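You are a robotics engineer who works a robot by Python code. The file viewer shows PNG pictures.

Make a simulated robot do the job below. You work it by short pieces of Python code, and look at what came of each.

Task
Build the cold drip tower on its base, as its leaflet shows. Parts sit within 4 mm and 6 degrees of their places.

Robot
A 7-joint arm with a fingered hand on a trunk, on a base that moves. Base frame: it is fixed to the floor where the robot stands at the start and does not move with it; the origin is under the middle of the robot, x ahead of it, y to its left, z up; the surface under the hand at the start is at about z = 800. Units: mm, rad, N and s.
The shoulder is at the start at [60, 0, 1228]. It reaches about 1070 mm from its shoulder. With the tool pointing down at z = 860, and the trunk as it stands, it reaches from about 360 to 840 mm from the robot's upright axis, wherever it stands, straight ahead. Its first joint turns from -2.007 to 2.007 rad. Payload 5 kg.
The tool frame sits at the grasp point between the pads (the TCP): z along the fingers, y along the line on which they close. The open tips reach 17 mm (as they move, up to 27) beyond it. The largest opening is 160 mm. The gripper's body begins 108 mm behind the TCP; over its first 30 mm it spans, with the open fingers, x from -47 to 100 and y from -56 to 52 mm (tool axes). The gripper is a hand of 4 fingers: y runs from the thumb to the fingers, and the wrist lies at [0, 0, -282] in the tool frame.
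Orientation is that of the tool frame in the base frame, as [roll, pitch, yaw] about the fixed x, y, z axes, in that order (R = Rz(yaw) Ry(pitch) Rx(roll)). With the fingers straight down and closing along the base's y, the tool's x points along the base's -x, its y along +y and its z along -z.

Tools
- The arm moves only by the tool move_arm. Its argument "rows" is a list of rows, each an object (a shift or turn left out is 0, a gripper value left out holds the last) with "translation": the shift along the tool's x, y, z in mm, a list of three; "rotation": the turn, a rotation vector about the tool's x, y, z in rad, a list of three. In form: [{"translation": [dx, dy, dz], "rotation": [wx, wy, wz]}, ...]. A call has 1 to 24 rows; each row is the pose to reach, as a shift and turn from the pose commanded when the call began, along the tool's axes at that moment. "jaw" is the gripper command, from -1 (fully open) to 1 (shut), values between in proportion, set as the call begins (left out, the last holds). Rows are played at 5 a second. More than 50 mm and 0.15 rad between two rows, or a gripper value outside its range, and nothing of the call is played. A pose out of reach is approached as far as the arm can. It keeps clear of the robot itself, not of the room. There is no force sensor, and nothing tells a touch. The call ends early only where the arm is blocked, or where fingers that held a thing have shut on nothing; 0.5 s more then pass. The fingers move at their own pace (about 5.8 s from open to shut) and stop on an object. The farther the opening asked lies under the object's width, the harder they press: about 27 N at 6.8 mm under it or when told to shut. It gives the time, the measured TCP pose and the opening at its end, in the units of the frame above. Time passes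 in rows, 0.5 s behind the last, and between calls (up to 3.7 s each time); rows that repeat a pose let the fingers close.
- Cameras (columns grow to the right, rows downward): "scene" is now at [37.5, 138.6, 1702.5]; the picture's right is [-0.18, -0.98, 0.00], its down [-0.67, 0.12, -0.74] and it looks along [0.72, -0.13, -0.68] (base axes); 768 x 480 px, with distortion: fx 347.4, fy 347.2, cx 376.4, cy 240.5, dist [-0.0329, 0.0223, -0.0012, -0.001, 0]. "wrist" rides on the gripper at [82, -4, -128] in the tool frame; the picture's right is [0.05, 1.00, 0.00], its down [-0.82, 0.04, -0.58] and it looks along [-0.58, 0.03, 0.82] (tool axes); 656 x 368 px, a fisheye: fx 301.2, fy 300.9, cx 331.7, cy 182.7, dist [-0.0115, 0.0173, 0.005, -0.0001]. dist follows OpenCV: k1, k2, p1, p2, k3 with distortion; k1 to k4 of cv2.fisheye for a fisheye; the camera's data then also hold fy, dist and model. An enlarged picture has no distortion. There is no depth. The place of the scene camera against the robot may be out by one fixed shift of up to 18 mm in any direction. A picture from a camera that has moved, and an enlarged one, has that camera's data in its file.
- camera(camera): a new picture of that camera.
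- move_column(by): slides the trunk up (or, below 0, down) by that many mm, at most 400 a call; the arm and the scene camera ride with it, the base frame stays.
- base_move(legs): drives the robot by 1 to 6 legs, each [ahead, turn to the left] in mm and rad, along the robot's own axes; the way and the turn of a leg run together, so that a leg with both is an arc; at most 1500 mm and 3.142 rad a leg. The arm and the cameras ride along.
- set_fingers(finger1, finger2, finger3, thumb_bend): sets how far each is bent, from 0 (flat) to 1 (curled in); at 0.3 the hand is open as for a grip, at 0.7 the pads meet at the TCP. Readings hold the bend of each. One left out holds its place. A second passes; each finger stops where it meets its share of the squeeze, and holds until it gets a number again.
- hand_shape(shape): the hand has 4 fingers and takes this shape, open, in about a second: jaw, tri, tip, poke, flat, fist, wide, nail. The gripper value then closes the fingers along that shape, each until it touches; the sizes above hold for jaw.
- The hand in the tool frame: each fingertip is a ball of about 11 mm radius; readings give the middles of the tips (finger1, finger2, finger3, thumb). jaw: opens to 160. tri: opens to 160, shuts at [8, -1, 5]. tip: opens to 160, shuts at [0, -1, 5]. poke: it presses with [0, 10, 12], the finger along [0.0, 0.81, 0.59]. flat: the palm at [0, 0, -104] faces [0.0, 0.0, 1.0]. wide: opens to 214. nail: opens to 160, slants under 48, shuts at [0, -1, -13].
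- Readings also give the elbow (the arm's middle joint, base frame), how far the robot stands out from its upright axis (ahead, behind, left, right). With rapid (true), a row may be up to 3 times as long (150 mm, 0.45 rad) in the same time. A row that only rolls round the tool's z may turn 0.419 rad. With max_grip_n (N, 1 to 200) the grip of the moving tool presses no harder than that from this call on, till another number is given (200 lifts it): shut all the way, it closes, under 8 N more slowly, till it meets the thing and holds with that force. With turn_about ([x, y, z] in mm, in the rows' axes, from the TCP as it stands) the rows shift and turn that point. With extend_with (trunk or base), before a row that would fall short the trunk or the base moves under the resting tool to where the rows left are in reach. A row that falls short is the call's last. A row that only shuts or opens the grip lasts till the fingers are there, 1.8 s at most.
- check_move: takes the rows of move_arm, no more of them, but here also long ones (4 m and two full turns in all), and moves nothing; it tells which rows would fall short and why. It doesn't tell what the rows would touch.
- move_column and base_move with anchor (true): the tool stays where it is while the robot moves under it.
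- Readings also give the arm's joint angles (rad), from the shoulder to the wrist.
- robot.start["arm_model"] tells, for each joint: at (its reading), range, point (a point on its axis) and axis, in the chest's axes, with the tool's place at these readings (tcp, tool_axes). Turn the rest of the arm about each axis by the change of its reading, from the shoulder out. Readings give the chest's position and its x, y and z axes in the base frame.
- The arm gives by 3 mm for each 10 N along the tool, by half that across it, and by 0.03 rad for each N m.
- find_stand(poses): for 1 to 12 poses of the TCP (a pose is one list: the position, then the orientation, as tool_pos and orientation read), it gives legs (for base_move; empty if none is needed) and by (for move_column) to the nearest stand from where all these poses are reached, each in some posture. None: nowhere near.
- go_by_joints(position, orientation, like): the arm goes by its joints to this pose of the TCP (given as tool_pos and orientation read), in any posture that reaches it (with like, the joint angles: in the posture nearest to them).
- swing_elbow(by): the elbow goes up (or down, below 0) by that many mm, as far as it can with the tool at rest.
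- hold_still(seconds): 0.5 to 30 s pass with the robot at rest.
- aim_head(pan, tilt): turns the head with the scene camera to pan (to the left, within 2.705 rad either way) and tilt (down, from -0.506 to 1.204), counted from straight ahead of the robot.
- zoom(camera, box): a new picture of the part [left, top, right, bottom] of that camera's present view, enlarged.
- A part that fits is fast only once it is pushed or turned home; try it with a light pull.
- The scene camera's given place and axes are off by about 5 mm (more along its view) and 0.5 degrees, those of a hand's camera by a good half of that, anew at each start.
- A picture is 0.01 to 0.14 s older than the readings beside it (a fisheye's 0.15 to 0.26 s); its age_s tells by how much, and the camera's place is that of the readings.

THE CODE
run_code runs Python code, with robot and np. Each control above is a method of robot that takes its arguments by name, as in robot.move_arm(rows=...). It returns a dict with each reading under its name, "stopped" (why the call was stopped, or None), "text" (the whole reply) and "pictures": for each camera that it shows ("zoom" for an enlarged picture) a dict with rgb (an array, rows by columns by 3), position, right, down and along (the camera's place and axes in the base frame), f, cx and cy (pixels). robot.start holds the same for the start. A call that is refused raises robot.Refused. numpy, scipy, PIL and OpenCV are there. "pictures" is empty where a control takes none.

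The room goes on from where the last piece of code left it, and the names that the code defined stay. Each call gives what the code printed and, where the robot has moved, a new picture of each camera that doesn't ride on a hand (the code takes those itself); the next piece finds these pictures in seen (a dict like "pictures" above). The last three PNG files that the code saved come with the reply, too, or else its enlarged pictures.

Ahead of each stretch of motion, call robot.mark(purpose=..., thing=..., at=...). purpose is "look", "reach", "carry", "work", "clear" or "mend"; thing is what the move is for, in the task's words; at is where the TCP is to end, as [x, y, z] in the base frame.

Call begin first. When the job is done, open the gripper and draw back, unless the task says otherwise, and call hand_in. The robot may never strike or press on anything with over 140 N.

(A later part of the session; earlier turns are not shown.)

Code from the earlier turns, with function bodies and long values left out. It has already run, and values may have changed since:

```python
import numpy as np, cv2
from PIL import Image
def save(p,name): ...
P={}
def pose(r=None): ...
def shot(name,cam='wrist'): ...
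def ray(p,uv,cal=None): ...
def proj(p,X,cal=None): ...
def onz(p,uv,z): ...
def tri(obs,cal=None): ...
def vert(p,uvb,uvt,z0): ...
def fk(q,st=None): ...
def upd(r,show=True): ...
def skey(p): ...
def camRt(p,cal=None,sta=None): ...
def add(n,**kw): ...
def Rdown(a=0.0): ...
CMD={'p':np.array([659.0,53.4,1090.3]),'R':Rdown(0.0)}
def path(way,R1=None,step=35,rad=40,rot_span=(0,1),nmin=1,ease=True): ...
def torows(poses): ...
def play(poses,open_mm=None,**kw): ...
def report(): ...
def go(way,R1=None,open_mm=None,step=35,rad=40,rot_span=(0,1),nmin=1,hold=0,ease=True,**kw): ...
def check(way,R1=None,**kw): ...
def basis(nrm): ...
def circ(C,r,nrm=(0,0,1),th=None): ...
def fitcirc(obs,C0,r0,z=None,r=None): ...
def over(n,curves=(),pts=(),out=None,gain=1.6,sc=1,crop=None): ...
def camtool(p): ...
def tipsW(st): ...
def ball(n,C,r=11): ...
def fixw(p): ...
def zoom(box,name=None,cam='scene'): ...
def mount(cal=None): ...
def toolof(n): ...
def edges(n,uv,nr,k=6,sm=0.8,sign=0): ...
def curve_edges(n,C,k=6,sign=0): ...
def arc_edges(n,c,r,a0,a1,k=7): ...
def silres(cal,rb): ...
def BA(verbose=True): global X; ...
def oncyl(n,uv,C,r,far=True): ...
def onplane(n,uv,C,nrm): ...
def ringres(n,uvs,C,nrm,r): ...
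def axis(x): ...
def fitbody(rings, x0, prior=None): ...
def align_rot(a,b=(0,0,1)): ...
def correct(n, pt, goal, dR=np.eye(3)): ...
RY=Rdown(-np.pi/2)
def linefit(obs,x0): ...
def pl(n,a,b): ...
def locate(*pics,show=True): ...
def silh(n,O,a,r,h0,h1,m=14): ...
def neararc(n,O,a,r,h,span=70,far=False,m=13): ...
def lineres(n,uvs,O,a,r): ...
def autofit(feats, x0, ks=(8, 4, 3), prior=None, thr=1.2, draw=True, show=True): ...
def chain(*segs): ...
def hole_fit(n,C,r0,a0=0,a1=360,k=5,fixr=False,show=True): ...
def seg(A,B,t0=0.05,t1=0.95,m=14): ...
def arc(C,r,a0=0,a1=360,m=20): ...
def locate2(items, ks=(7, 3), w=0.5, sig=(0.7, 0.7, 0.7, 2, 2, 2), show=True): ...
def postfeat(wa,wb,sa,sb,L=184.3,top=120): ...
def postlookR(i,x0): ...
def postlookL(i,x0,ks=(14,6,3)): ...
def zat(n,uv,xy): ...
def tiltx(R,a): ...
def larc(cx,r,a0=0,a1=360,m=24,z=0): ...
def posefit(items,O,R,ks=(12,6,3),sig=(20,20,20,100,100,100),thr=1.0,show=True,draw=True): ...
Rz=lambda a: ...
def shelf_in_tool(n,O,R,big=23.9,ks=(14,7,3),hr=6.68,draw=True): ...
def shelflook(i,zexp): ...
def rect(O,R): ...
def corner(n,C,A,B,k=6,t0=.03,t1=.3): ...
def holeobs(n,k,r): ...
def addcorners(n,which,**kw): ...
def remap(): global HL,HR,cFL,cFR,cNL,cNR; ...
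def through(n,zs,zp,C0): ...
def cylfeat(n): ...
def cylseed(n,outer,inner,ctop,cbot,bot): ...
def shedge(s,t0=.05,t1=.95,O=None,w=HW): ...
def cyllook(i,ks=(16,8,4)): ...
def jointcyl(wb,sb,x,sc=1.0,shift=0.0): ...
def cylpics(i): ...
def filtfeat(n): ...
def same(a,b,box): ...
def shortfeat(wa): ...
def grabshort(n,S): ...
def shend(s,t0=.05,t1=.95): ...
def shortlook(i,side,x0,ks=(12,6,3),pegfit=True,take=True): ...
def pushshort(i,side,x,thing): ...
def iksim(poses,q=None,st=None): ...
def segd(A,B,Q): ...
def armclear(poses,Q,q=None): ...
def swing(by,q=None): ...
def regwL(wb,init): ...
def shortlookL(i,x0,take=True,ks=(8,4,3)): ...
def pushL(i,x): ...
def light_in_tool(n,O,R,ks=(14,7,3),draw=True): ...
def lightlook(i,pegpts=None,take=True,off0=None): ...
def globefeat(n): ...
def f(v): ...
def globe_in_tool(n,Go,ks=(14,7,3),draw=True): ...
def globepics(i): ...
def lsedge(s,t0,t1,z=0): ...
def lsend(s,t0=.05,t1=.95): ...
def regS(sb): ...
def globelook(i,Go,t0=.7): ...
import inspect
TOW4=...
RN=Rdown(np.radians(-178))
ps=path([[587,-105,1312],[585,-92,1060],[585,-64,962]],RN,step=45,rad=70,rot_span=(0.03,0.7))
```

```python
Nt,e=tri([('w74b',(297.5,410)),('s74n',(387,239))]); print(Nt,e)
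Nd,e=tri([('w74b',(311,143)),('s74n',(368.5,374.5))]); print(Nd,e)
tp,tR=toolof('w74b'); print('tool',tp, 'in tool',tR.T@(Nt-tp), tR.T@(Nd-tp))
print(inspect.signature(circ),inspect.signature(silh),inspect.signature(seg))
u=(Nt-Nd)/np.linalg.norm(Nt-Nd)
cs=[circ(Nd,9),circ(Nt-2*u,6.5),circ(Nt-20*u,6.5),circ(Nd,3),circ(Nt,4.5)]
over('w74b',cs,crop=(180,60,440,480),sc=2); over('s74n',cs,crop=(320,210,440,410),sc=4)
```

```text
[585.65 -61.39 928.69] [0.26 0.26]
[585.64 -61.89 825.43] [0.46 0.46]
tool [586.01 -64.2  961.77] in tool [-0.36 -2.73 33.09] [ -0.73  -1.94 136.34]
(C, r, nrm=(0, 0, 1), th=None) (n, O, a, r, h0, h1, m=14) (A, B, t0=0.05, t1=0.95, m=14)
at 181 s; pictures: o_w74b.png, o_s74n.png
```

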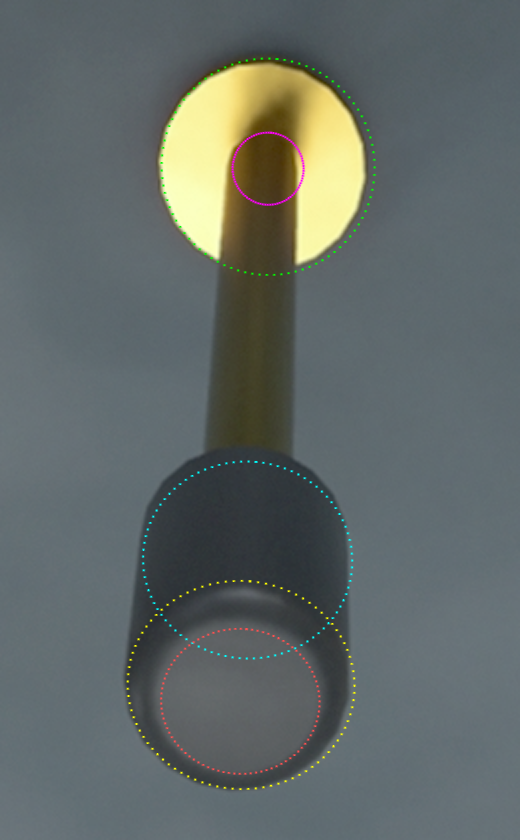

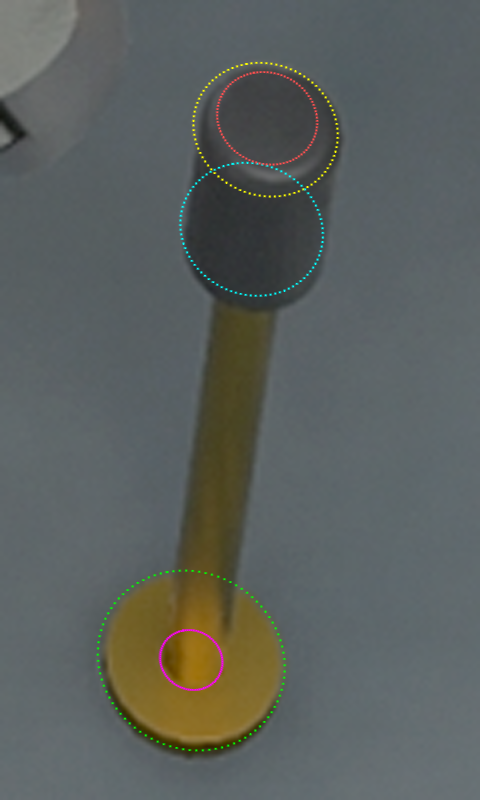

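```python
robot.mark(purpose='reach',thing='valve needle',at=[584.4,-62.6,923.5])
go([[584.4,-62.6,923.5]],step=14,hold=1,open_mm=28)
zoom([270,60,390,180],'w75b','wrist')
zoom([385,330,445,390],'s75n')
```

```text
t 182.1 cmd [584.4 -62.6 923.5] meas-cmd [ 1.5 -1.   0.6] rot mrad [ 2.8 -4.9  0.1] grip 27.6 
 tips [[29.6, 125.1, -15.1], [-0.4, 24.1, 6.2], [-30.4, 125.4, -15.0], [0.1, -26.1, 4.4]] bend [0.0, 0.63, 0.01, 0.63] 
 q [0.628, 0.993, 0.531, 2.058, -1.379, 0.532, 2.29] elbow [437.1, -187.0, 1554.4]
at 182 s; pictures: scene, w75b.png, s75n.png
```

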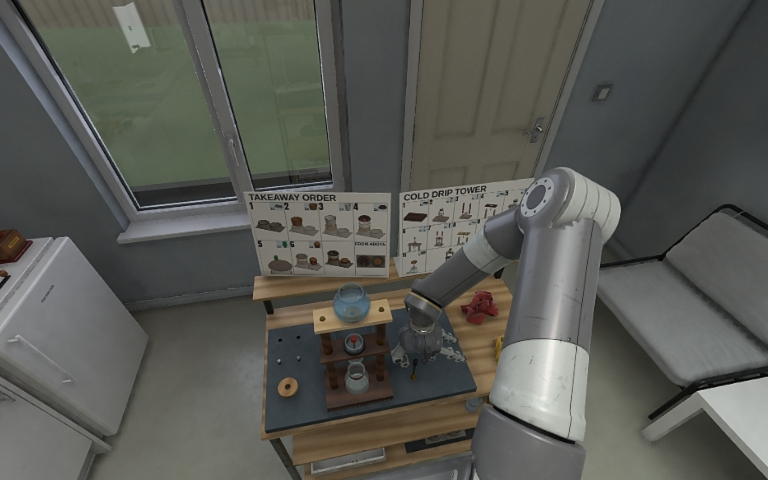

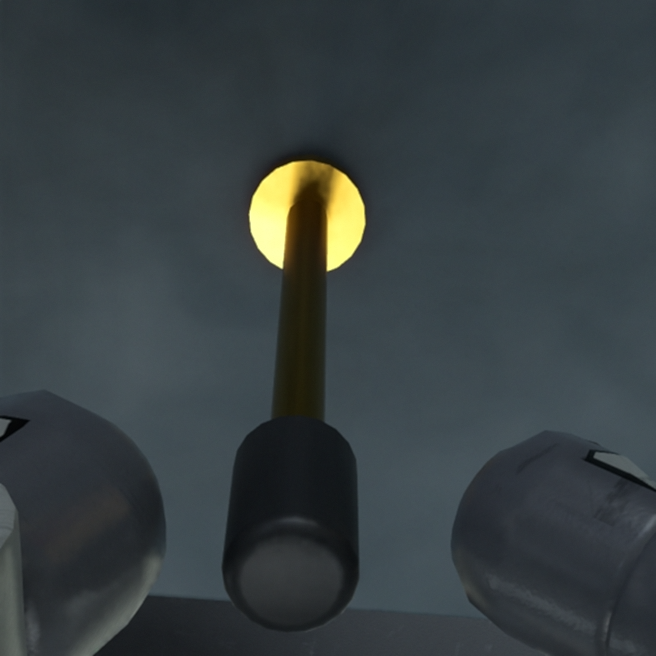

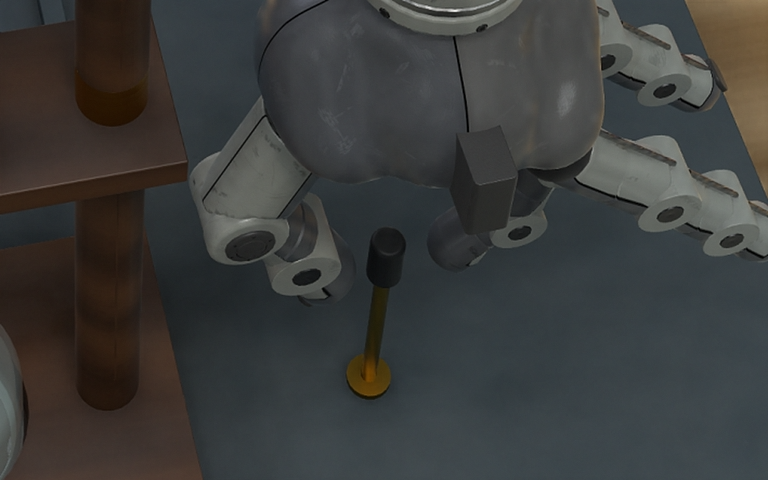

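```python
Nt,e=tri([('w75b',(289.5,579)),('s75n',(387,240))]); print(Nt,e)
Nd,e=tri([('w75b',(307.5,217.5)),('s75n',(369,375))]); print(Nd,e)
tp,tR=toolof('w75b'); print('tool',tp, 'in tool',tR.T@(Nt-tp), tR.T@(Nd-tp))
def ball(n,C,r=11.1):
    t=camRt(P[n])[1]; return circ(C,r,(C-t)/np.linalg.norm(C-t))
F=tp+tR@[0,24.1,6];T=tp+tR@[0,-26.6,4.3]
for n,cr,sc in(('w75b',(0,340,656,656),1),('s75n',(280,190,520,320),3)):
    over(n,[ball(n,F),ball(n,T),seg(F,T,0,1,40),seg(Nt,Nt-[0,0,24],0,1,9)],crop=cr,sc=sc)
```

```text
[586.27 -61.67 927.12] [0.16 0.16]
[586.02 -62.21 824.47] [0.42 0.42]
tool [586.29 -64.65 923.29] in tool [ 0.11 -2.98 -3.82] [-0.67 -2.16 98.82]
at 182 s; pictures: o_w75b.png, o_s75n.png
```

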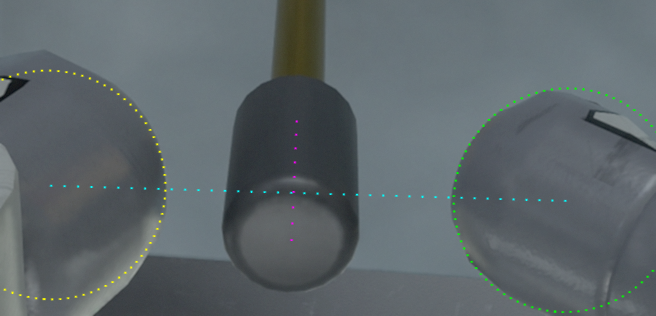

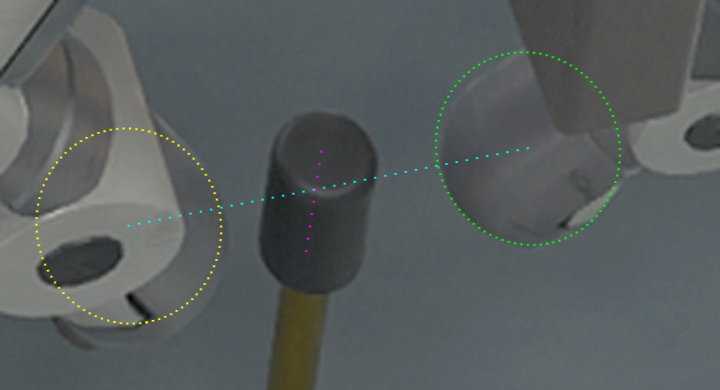

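```python
play([(CMD['p']+[0,1.5,0],CMD['R'])]*5,open_mm=0,max_grip_n=14)
zoom([270,60,390,180],'w76b','wrist')
zoom([385,330,445,390],'s76n')
```

```text
t 183.6 cmd [584.4 -61.1 923.5] meas-cmd [0.9 0.  0.7] rot mrad [ 1.8 -4.9  0.1] grip 9.0 
 tips [[29.8, 114.8, -7.1], [-0.5, 13.9, 6.3], [-29.6, 114.3, -6.7], [-0.4, -15.7, 5.0]] bend [0.11, 0.69, 0.1, 0.67] 
 q [0.627, 0.991, 0.531, 2.059, -1.381, 0.531, 2.295] elbow [436.9, -183.8, 1551.4]
at 184 s; pictures: scene, w76b.png, s76n.png
```

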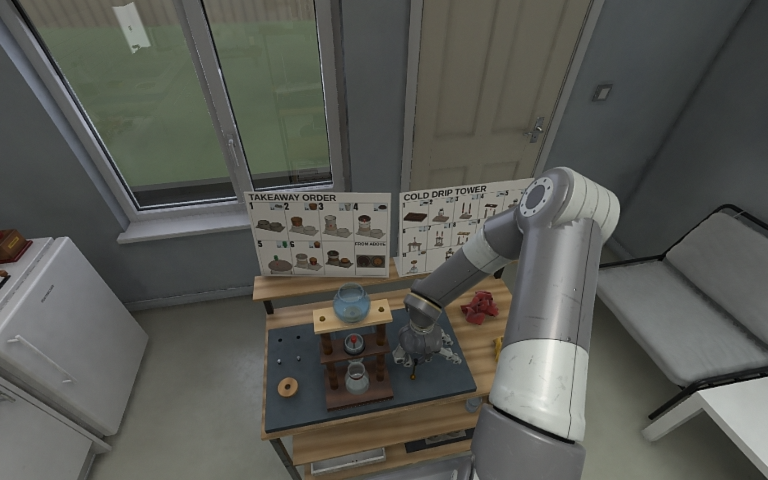

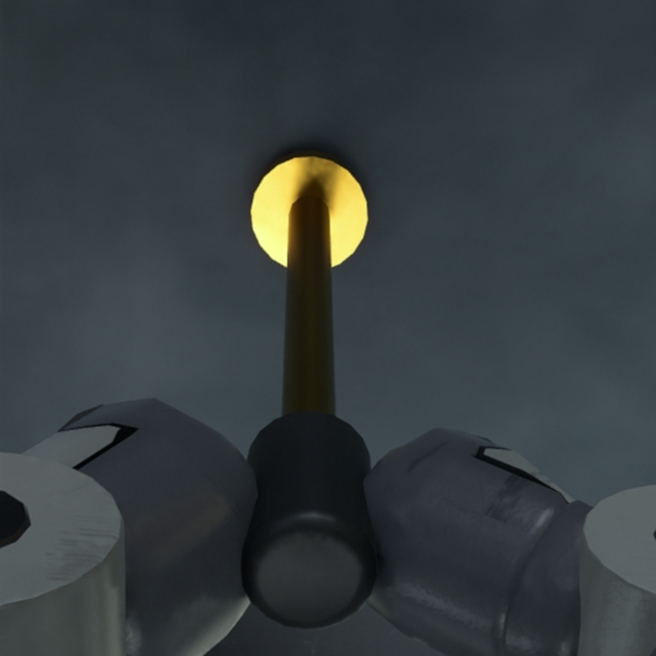

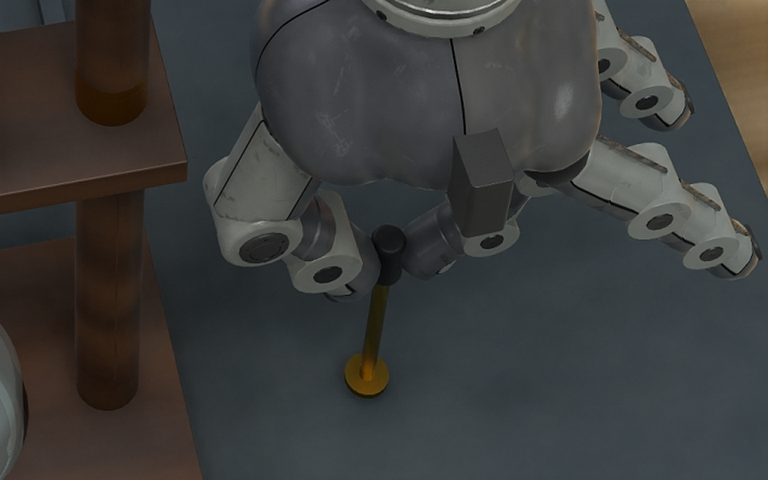

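```python
robot.mark(purpose='carry',thing='valve needle',at=[588,107,1293])
go([CMD['p']+[0,-0.5,45]],step=10)
zoom([270,60,390,180],'w77b','wrist')
zoom([385,330,445,390],'s77n')
```

```text
t 185.2 cmd [584.4 -61.6 968.5] meas-cmd [ 1.7 -1.1 -0.7] rot mrad [ 3.5  2.1 -0.9] grip 9.3 
 tips [[31.1, 96.5, 4.0], [-0.5, 13.9, 6.3], [-29.9, 97.1, 3.8], [-0.4, -15.7, 5.0]] bend [0.25, 0.69, 0.25, 0.68] 
 q [0.684, 0.902, 0.606, 2.096, -1.274, 0.6, 2.169] elbow [414.1, -187.2, 1583.4]
at 185 s; pictures: scene, w77b.png, s77n.png
```

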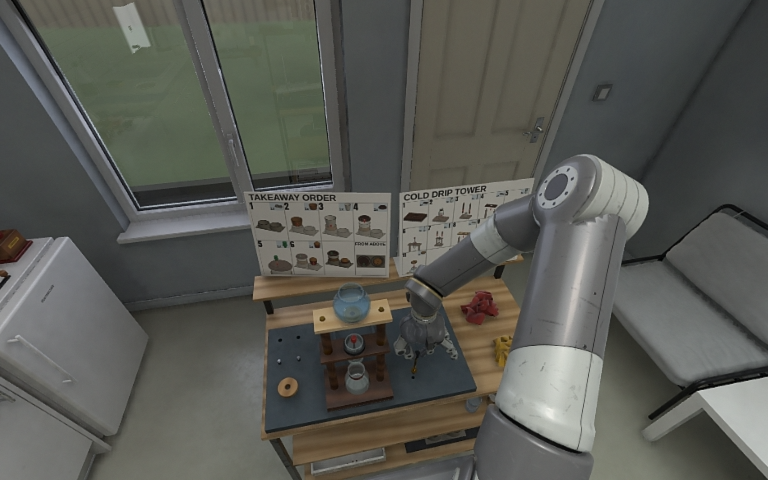

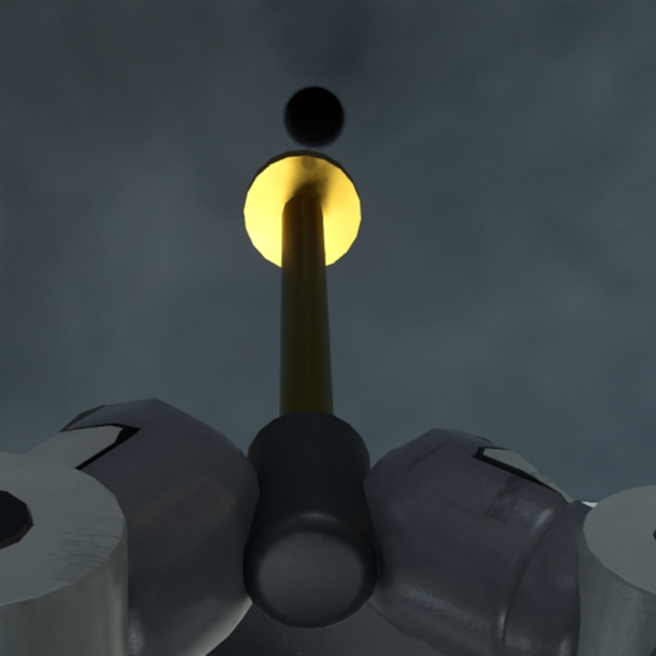

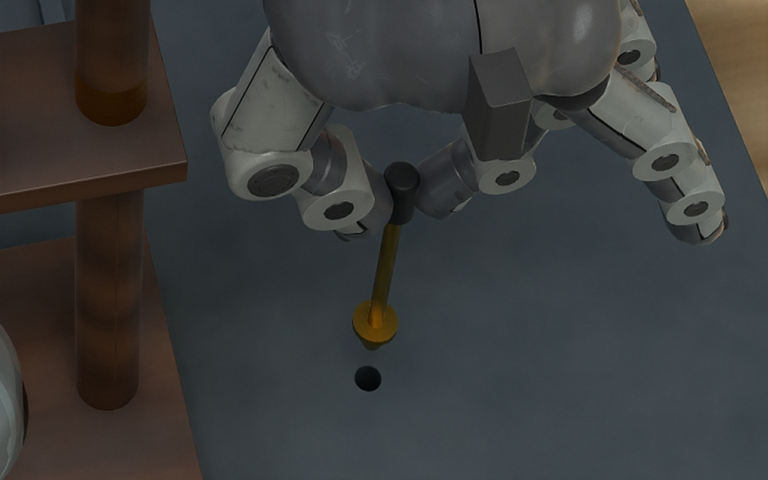

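```python
Nt,e=tri([('w77b',(310.5,575)),('s77n',(402,174))]); print(Nt,e)
Nd,e=tri([('w77b',(303,211.5)),('s77n',(375.5,321))]); print(Nd,e)
tp,tR=toolof('w77b'); nt_t,nd_t=tR.T@(Nt-tp), tR.T@(Nd-tp); print('tool',tp, 'in tool',nt_t,nd_t)
u=(Nt-Nd)/np.linalg.norm(Nt-Nd); print(u)
over('s77n',[circ(Nd,8.7,u),circ(Nd-18*u,4.5,u),circ(Nd-22*u,2.5,u)],crop=(330,280,420,400),sc=6)
ut=tR.T@u
```

```text
[586.37 -63.52 971.85] [0.25 0.25]
[585.4  -61.31 868.78] [0.37 0.37]
tool [585.28 -64.51 967.22] in tool [ 1.12 -0.96 -4.62] [ 0.33 -2.91 98.45]
[ 0.01 -0.02  1.  ]
at 185 s; pictures: o_s77n.png
```

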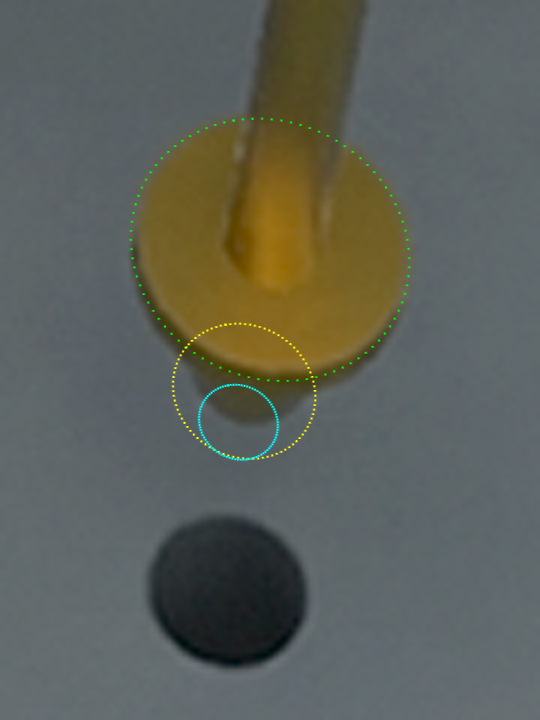

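```python
HOLE=np.array([589.4,106.8,1190.6])
RI=align_rot(RY@ut)@RY
tcp=HOLE+[0,0,30]-RI@nd_t; print('tcp wanted',tcp)
print('w73 tool',toolof('w73b')[0],P['w73b']['cmd'][0])
c=tcp-[2.6,-0.7,0]
ps=chain(dict(way=[[585,-92,1080],[586,-70,1412],[c[0],c[1],1412],[c[0],c[1],1392]],R1=RI,step=45,rad=75,rot_span=(0.36,0.92)))
print(len(ps)); armclear(ps,TOW4)
print(robot.check_move(rows=torows(ps))['text'])
print(np.array([np.r_[p+R@[0,-3,118],p+R@[100,0,-108]] for p,R in ps]).round(0))
```

```text
tcp wanted [ 590.45  105.72 1319.08]
w73 tool [ 591.66  105.82 1303.02] [ 589.5  107.7 1305. ]
19
clearance upper, elbow, forearm, hand [331. 277.  65.  24.] end q [ 1.06  0.38  1.57  1.82 -0.86  1.58  0.14] elbow [ 252. -106. 1727.]
every row is in reach
fingertips at the last pose, as now bent (base frame): [[685.0, 136.0, 1390.0], [603.0, 106.0, 1386.0], [686.0, 76.0, 1389.0], [573.0, 106.0, 1388.0]]
[[ 584.  -63.  867.  684.  -63. 1093.]
 [ 584.  -69.  887.  685.  -68. 1113.]
 [ 585.  -75.  912.  685.  -75. 1138.]
 [ 585.  -81.  941.  685.  -80. 1167.]
 [ 585.  -84.  974.  685.  -84. 1200.]
 [ 585.  -85. 1010.  685.  -85. 1236.]
 [ 585.  -83. 1049.  685.  -80. 1275.]
 [ 585.  -81. 1089.  683.  -63. 1316.]
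 [ 585.  -78. 1131.  679.  -47. 1357.]
 [ 585.  -75. 1173.  673.  -31. 1400.]
 [ 585.  -73. 1215.  665.  -16. 1441.]
 [ 585.  -65. 1254.  656.    3. 1481.]
 [ 585.  -40. 1283.  645.   38. 1510.]
 [ 586.   -6. 1293.  633.   80. 1520.]
 [ 586.   27. 1294.  620.  119. 1521.]
 [ 586.   57. 1294.  607.  153. 1521.]
 [ 587.   82. 1292.  593.  180. 1519.]
 [ 587.  103. 1288.  586.  201. 1515.]
 [ 587.  107. 1274.  586.  206. 1501.]]
at 185 s; pictures: scene
```

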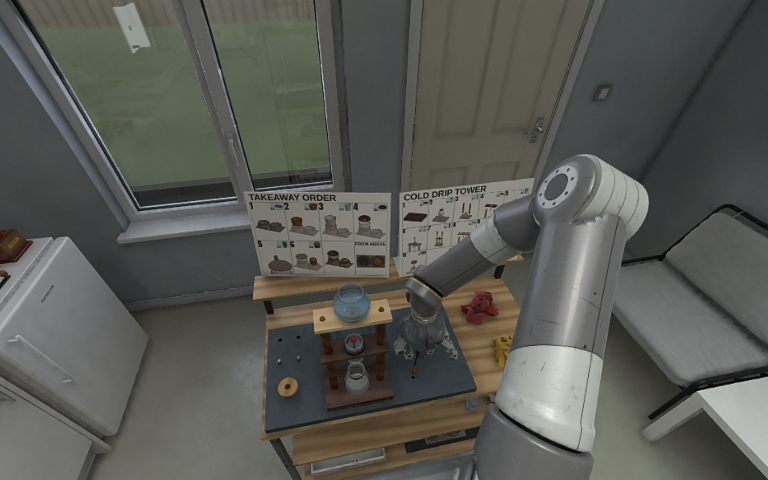

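```python
ps=chain(dict(way=[[585,-92,1080],[586,-70,1412],[c[0],c[1],1412],[c[0],c[1],1392]],R1=RI,step=45,rad=75,rot_span=(0.36,0.92)),dict(way=[c],step=20))
print(len(ps))
play(ps)
zoom([270,60,390,180],'w78b','wrist')
zoom([321,280,385,330],'s78b')
```

```text
24
t 190.3 cmd [ 587.85  106.42 1319.08] meas-cmd [ 0.65  1.08 -0.28] rot mrad [-2.7  2.3 -0.9] grip 9.3 
 tips [[29.9, 95.5, 4.0], [-0.5, 13.9, 6.3], [-30.5, 95.2, 4.2], [-0.4, -15.7, 5.0]] bend [0.26, 0.69, 0.27, 0.68] 
 q [0.967, 0.475, 1.485, 1.946, -0.916, 1.401, 0.311] elbow [281.7, -124.2, 1712.0]
at 190 s; pictures: scene, w78b.png, s78b.png
```

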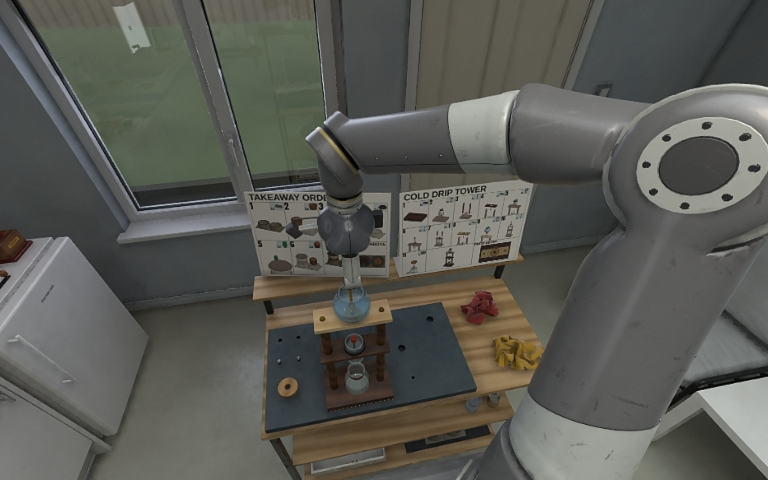

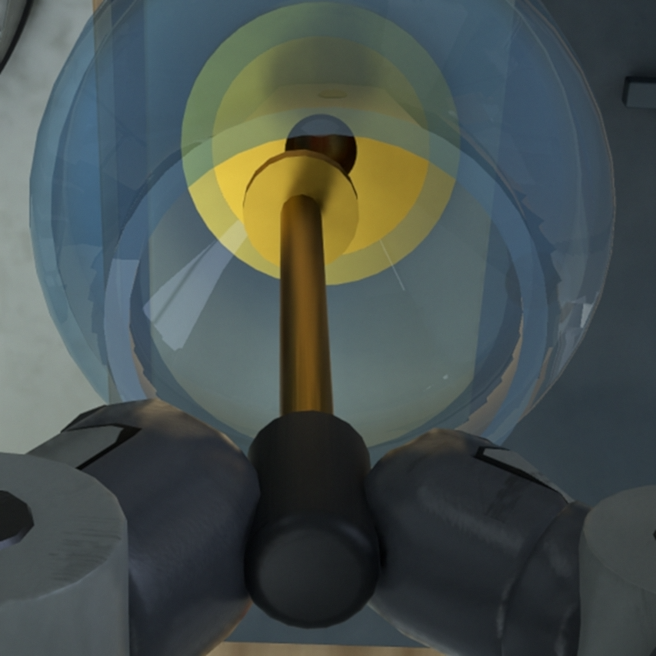

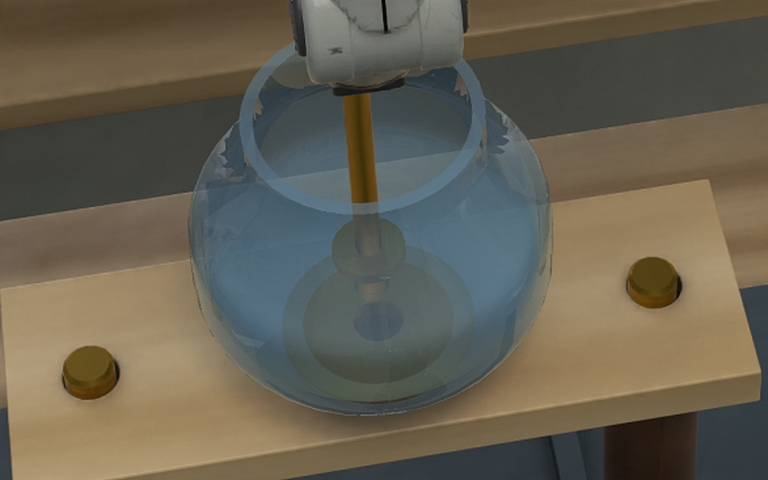

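```python
zoom([285,60,375,150],'w78c','wrist')
def enh(n,crop,sc,out):
    im=P[n]['rgb'][crop[1]:crop[3],crop[0]:crop[2]].astype(float)
    lo,hi=np.percentile(im,0.5,axis=(0,1)),np.percentile(im,99.5,axis=(0,1))
    im=np.clip((im-lo)/(hi-lo)*255,0,255).astype(np.uint8)
    Image.fromarray(cv2.resize(im,None,fx=sc,fy=sc,interpolation=cv2.INTER_CUBIC)).save(out)
enh('s78b',(310,212,440,352),6,'e78.png')
H,e=tri([('w78b',(321,149)),('s78b',(378.5,321))]); print(H,e)
Nd,e=tri([('w78b',(301,211.5)),('s78b',(368.5,246))]); print(Nd,e)
tp,tR=toolof('w78b'); print(tp,tp+tR@nd_t,tp+tR@nt_t)
```

```text
[ 589.63  107.18 1189.74] [0.34 0.34]
[ 586.16  108.18 1223.84] [0.12 0.12]
[ 588.13  106.32 1319.1 ] [ 586.83  107.13 1220.62] [ 587.09  107.42 1323.71]
at 190 s; pictures: w78c.png, e78.png
```

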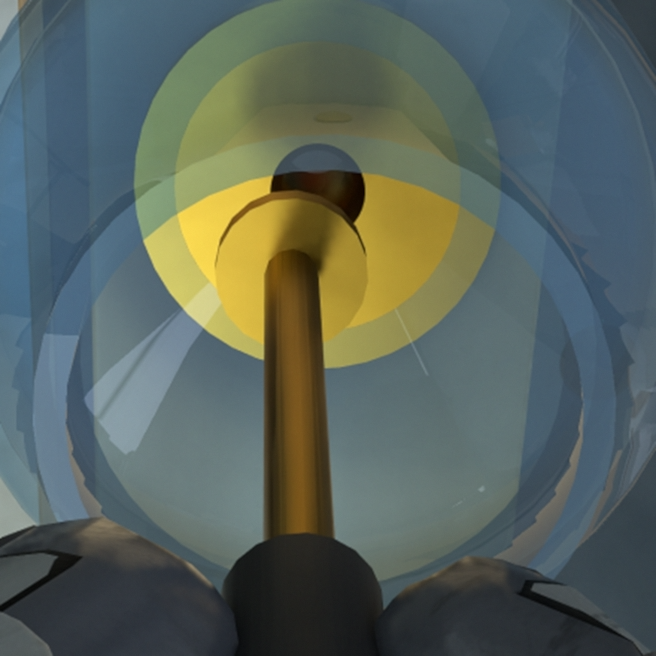

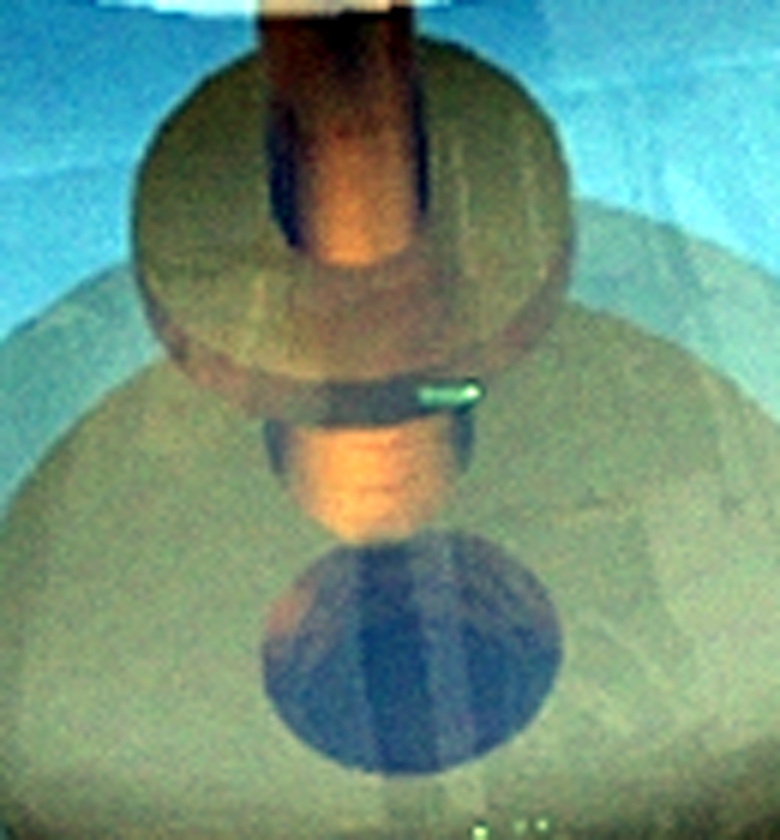

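```python
go([CMD['p']+[3.0,-0.5,-9]],step=5,hold=1)
zoom([285,60,375,150],'w79c','wrist')
zoom([321,280,385,330],'s79b')
enh('s79b',(310,212,440,352),6,'e79.png')
```

```text
t 191.1 cmd [ 590.85  105.92 1310.08] meas-cmd [ 0.35 -0.42 -0.08] rot mrad [-2.7  1.3 -2.9] grip 9.3 
 tips [[29.9, 95.5, 4.0], [-0.5, 13.9, 6.3], [-30.5, 95.2, 4.2], [-0.4, -15.7, 5.0]] bend [0.26, 0.69, 0.27, 0.68] 
 q [0.949, 0.485, 1.461, 1.953, -0.923, 1.379, 0.325] elbow [283.0, -128.6, 1707.2]
at 191 s; pictures: scene, w79c.png, s79b.png, e79.png
```

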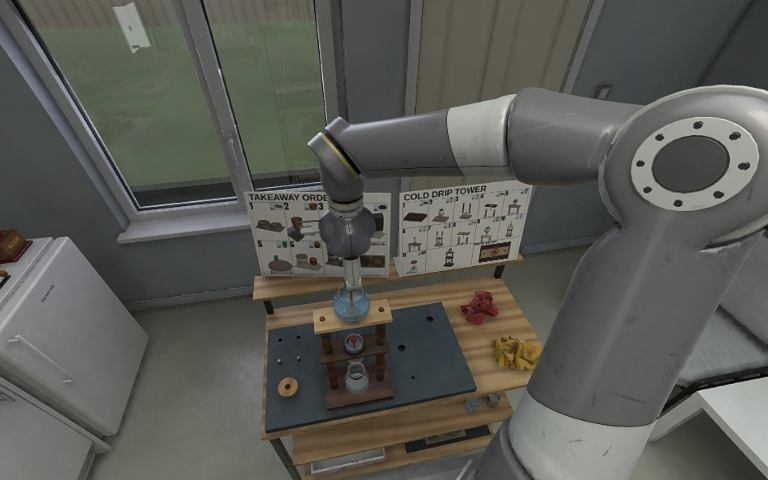

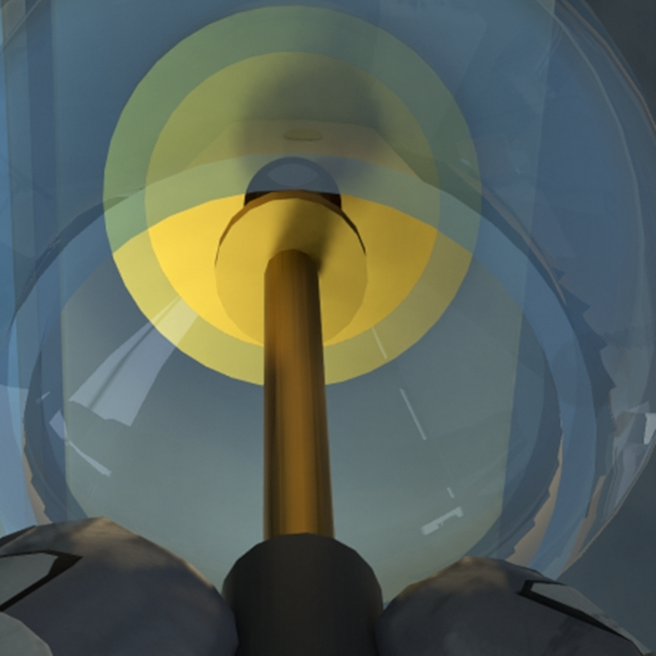

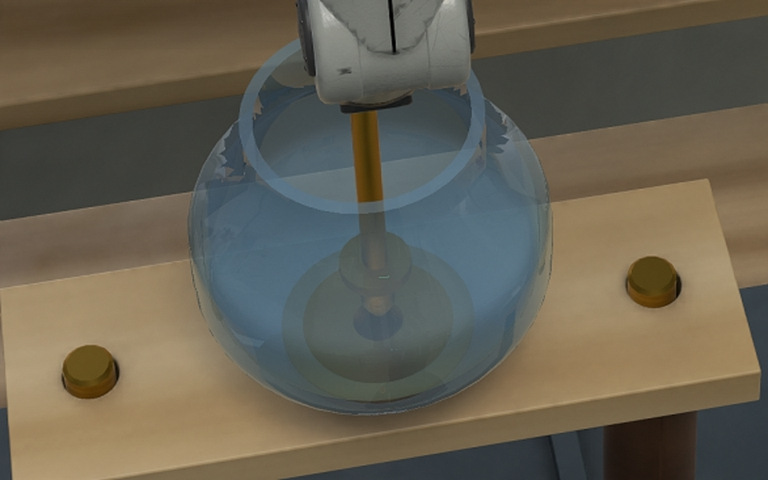

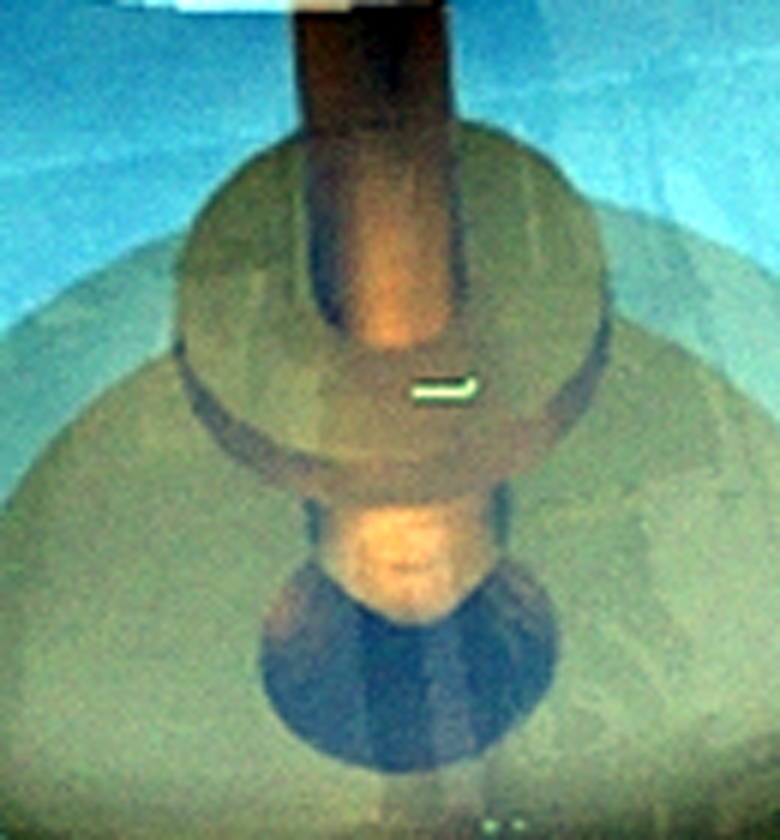

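```python
H,e=tri([('w79c',(293,203)),('s79b',(378,320))]); print(H,e)
Nd,e=tri([('w79c',(291.5,274)),('s79b',(375,260.1))]); print(Nd,e)
dz=Nd[2]-H[2]-3.0; print('gap under disc',dz)
assert np.linalg.norm((Nd-H)[:2])<1.5 and 17<dz<25
go([CMD['p']+[0,0,-min(dz-1.0,20)]],step=5,hold=1)
zoom([285,60,375,150],'w80c','wrist')
zoom([321,280,385,330],'s80b')
enh('s80b',(310,232,440,372),6,'e80.png')
```

```text
[ 589.92  106.98 1189.26] [0.14 0.14]
[ 589.62  106.42 1213.15] [0.07 0.07]
gap under disc 20.89308657701531
t 192.8 cmd [ 590.85  105.92 1290.19] meas-cmd [-0.25 -0.62 -0.29] rot mrad [-2.7  1.3 -0.9] grip 9.3 
 tips [[29.9, 95.5, 4.0], [-0.5, 13.9, 6.3], [-30.5, 95.2, 4.2], [-0.4, -15.7, 5.0]] bend [0.26, 0.69, 0.27, 0.68] 
 q [0.922, 0.517, 1.431, 1.979, -0.949, 1.337, 0.37] elbow [293.9, -129.3, 1701.8]
at 193 s; pictures: scene, w80c.png, s80b.png, e80.png
```

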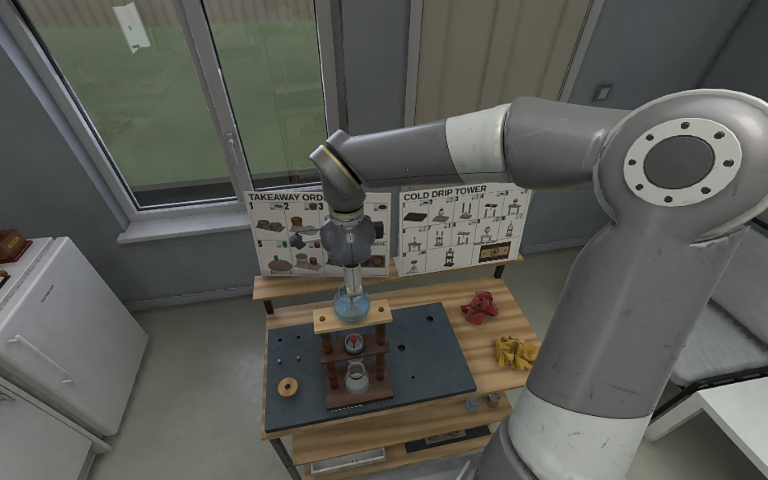

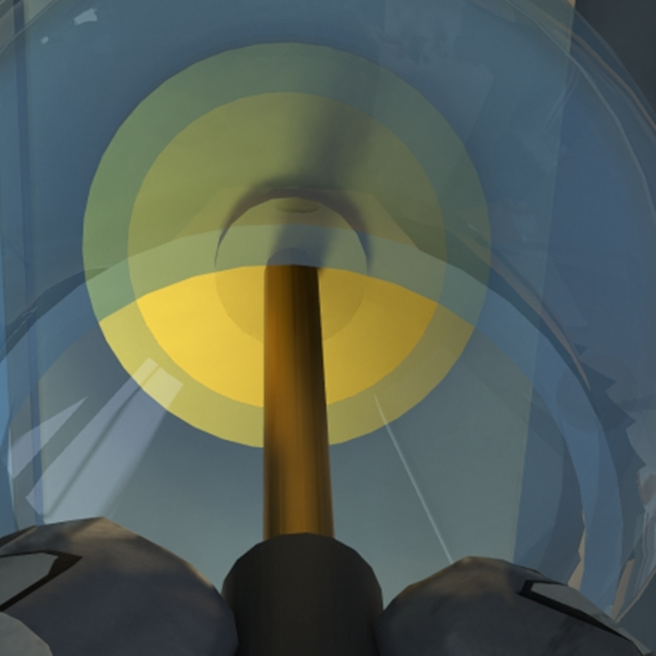

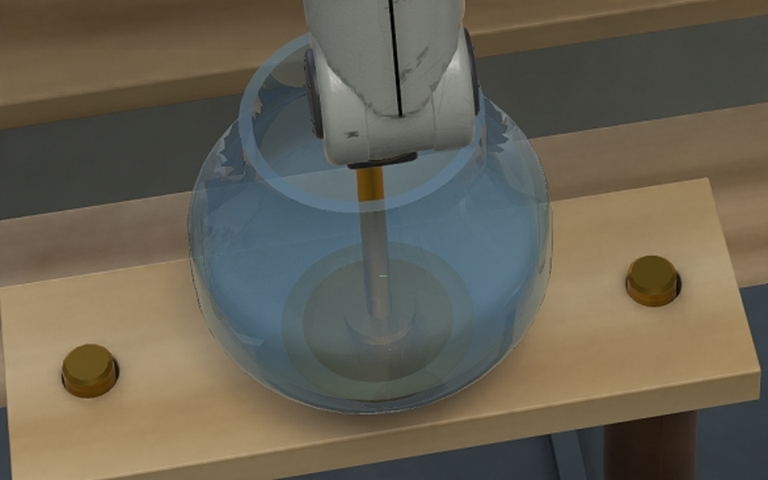

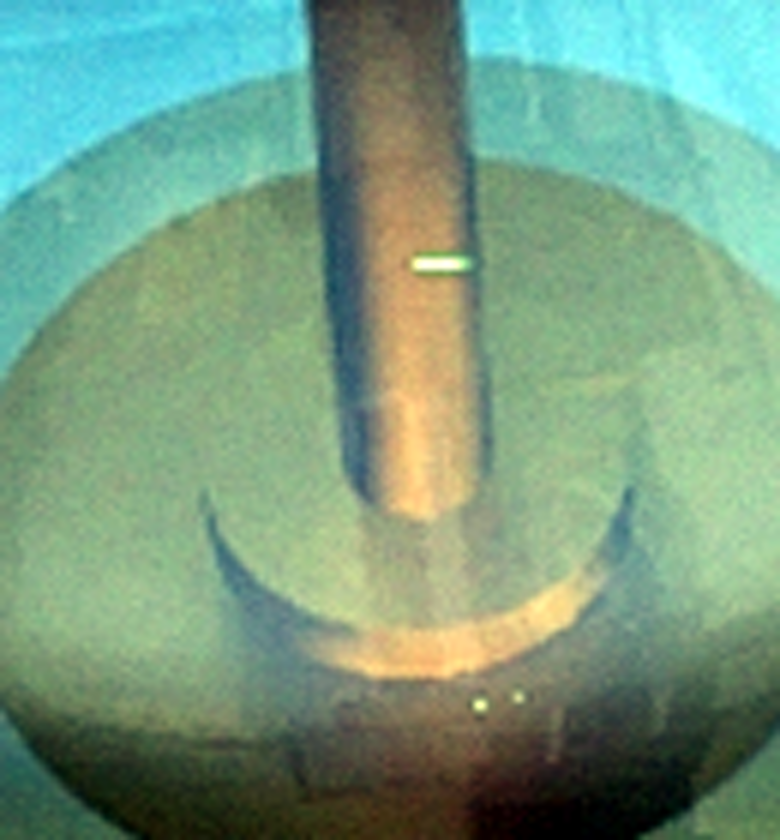

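```python
H,e=tri([('w80c',(287,251)),('s80b',(378,319.5))]); print(H,e)
Nd,e=tri([('w80c',(291.5,274)),('s80b',(379.1,308.7))]); print(Nd,e,Nd-H)
zoom([258,362,318,412],'s80l')
for n in ['s2e','s37f','w38a','w51a','s51b','s80l','w58a','w45a','w46a','w59a']:
    print(n,proj(n,[620,313,837]).round(0),P[n]['rgb'].shape,camRt(P[n])[1].round(0))
def cropn(n,c,h,sc,out):
    x,y=[int(v) for v in c]; x0,y0=max(x-h,0),max(y-h,0); over(n,[],crop=(x0,y0,x+h,y+h),sc=sc,out=out); print(n,x0,y0,sc)
cropn('w51a',proj('w51a',[620,313,837]),70,5,'c1.png')
cropn('w38a',proj('w38a',[620,313,837]),70,5,'c2.png')
```

```text
[ 589.28  107.13 1189.94] [0.19 0.19]
[ 589.67  106.28 1193.9 ] [0.23 0.23] [ 0.4  -0.85  3.95]
s2e [175. 225.] (480, 768, 3) [ 112.  140. 1704.]
s37f [219.  33.] (480, 768, 3) [ 114.  140. 1704.]
w38a [608. 220.] (656, 656, 3) [ 541.  367. 1038.]
w51a [41. 73.] (656, 656, 3) [ 653.  389. 1063.]
s51b [159. 438.] (480, 768, 3) [ 114.  141. 1845.]
s80l [381. 233.] (480, 768, 3) [ 114.  140. 1844.]
w58a [ 377. -213.] (656, 656, 3) [ 583.  251. 1285.]
w45a [ 184. -112.] (656, 656, 3) [ 654.  330. 1060.]
w46a [ 180. -117.] (656, 656, 3) [ 655.  330. 1060.]
w59a [ 376. -213.] (656, 656, 3) [ 583.  250. 1286.]
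w51a 0 3 5
w38a 537 149 5
at 193 s; pictures: s80l.png, c1.png, c2.png
```

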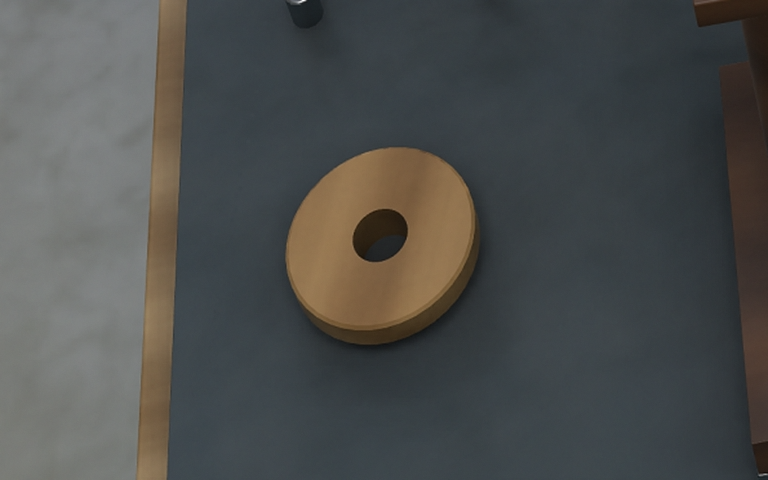

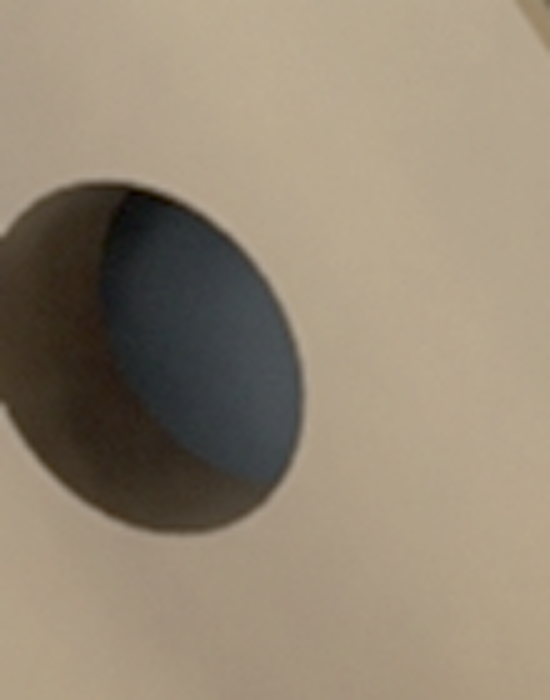

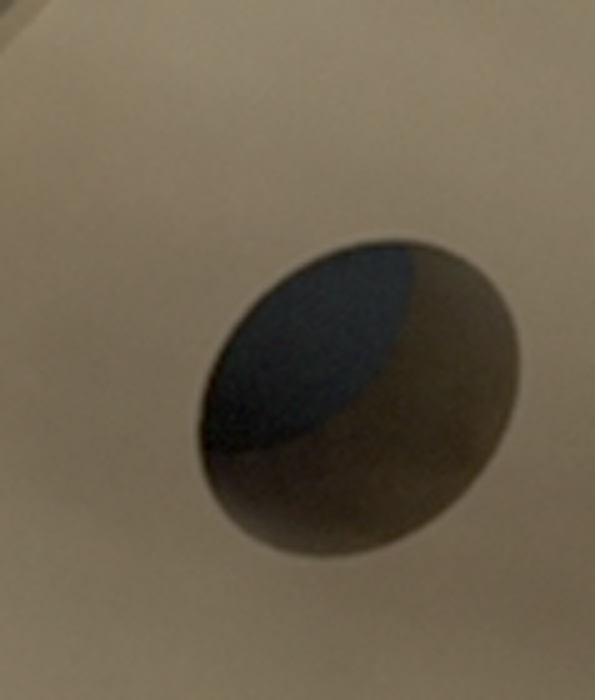

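```python
def U(pts,x0,y0,sc): return [((u+.5)/sc-.5+x0,(v+.5)/sc-.5+y0) for u,v in pts]
o1=('w51a',U([(105,181),(220,229),(303,390),(262,490),(180,534),(60,486),(0,236)],0,3,5))
o2=('w38a',U([(393,239),(520,365),(470,490),(325,557),(198,435),(255,298)],537,149,5))
o3=('s80l',[(385,208),(408,230),(376,261.5),(352.5,240)])
x,e=fitcirc([o1,o2,o3],[620,313,837],8.5); print(x,e); LID=x[:3].copy(); rh=x[3]
b1=('w51a',U([(128,190),(102,280),(150,410),(255,482)],0,3,5)); b2=('w38a',U([(413,270),(370,375),(290,438),(215,452)],537,149,5))
print(fitcirc([b1,b2],[620,313,823],8.5,r=rh))
for n,cr,sc in (('s80l',(270,130,500,360),3),('w38a',(470,90,656,360),3),('w51a',(0,0,200,220),3)):
    over(n,[circ(LID,rh),circ(LID,29),circ(LID-[0,0,1],30),circ(LID-[0,0,10],30),circ(LID-[0,0,16],23)],crop=cr,sc=sc)
```

```text
[618.38 311.9  841.68   8.43] 1.2677588907191648
(array([618.77, 312.07, 823.95,   8.43]), np.float64(0.19997931118766843))
at 193 s; pictures: o_s80l.png, o_w38a.png, o_w51a.png
```

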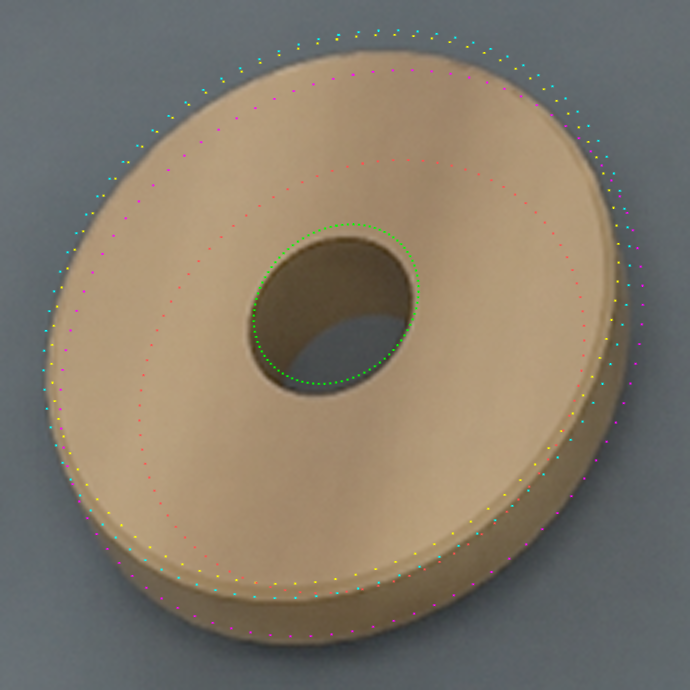

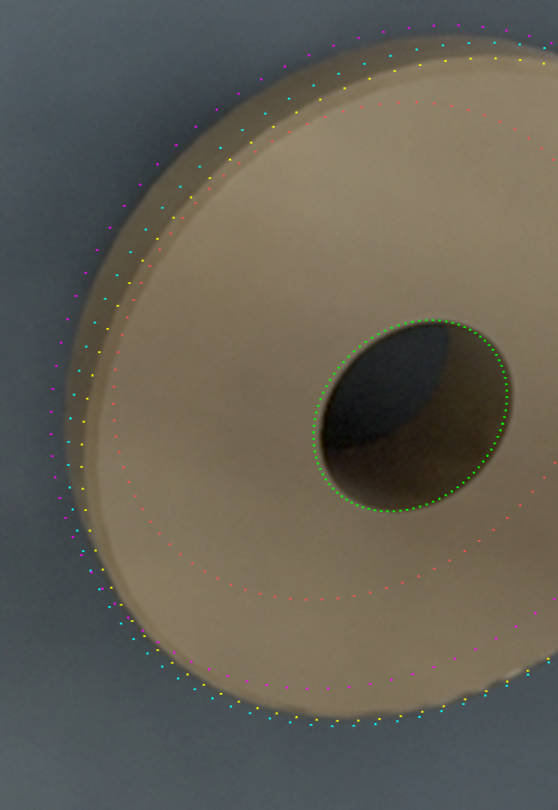

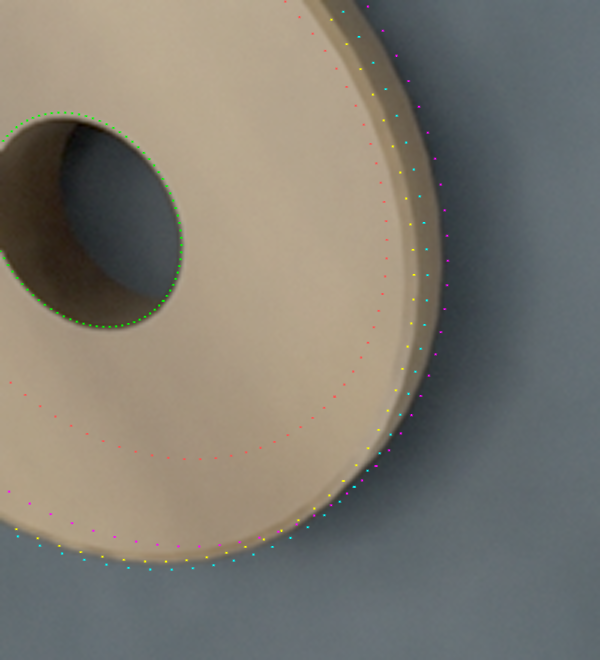

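```python
TOW5=TOW4+[[589,107,1298]]
for yaw in (-90,-60,-45):
    Rn=Rdown(np.radians(yaw))
    ps=chain(dict(way=[[590,107,1335],[612,315,1330],[616,313,880]],R1=Rn,step=45,rad=60,rot_span=(0.1,0.75)),dict(way=[[616,313,842]],step=20))
    print(yaw,len(ps)); o=armclear(ps,TOW5)
    print(o[-1][1].round(0))
```

```text
-90 22
clearance upper, elbow, forearm, hand [ 62. -30. -16.  51.] end q [-0.07  1.38  0.7   1.55 -1.48  0.85  1.17] elbow [ 531.   54. 1409.]
Traceback (most recent call last):
  File "code145", line 7, in <module>
    print(o[-1][1].round(0))
          ^^^^^^^^^^^^^^
AttributeError: 'list' object has no attribute 'round'. Did you mean: 'count'?
at 193 s; pictures: none, as the robot has not moved
```

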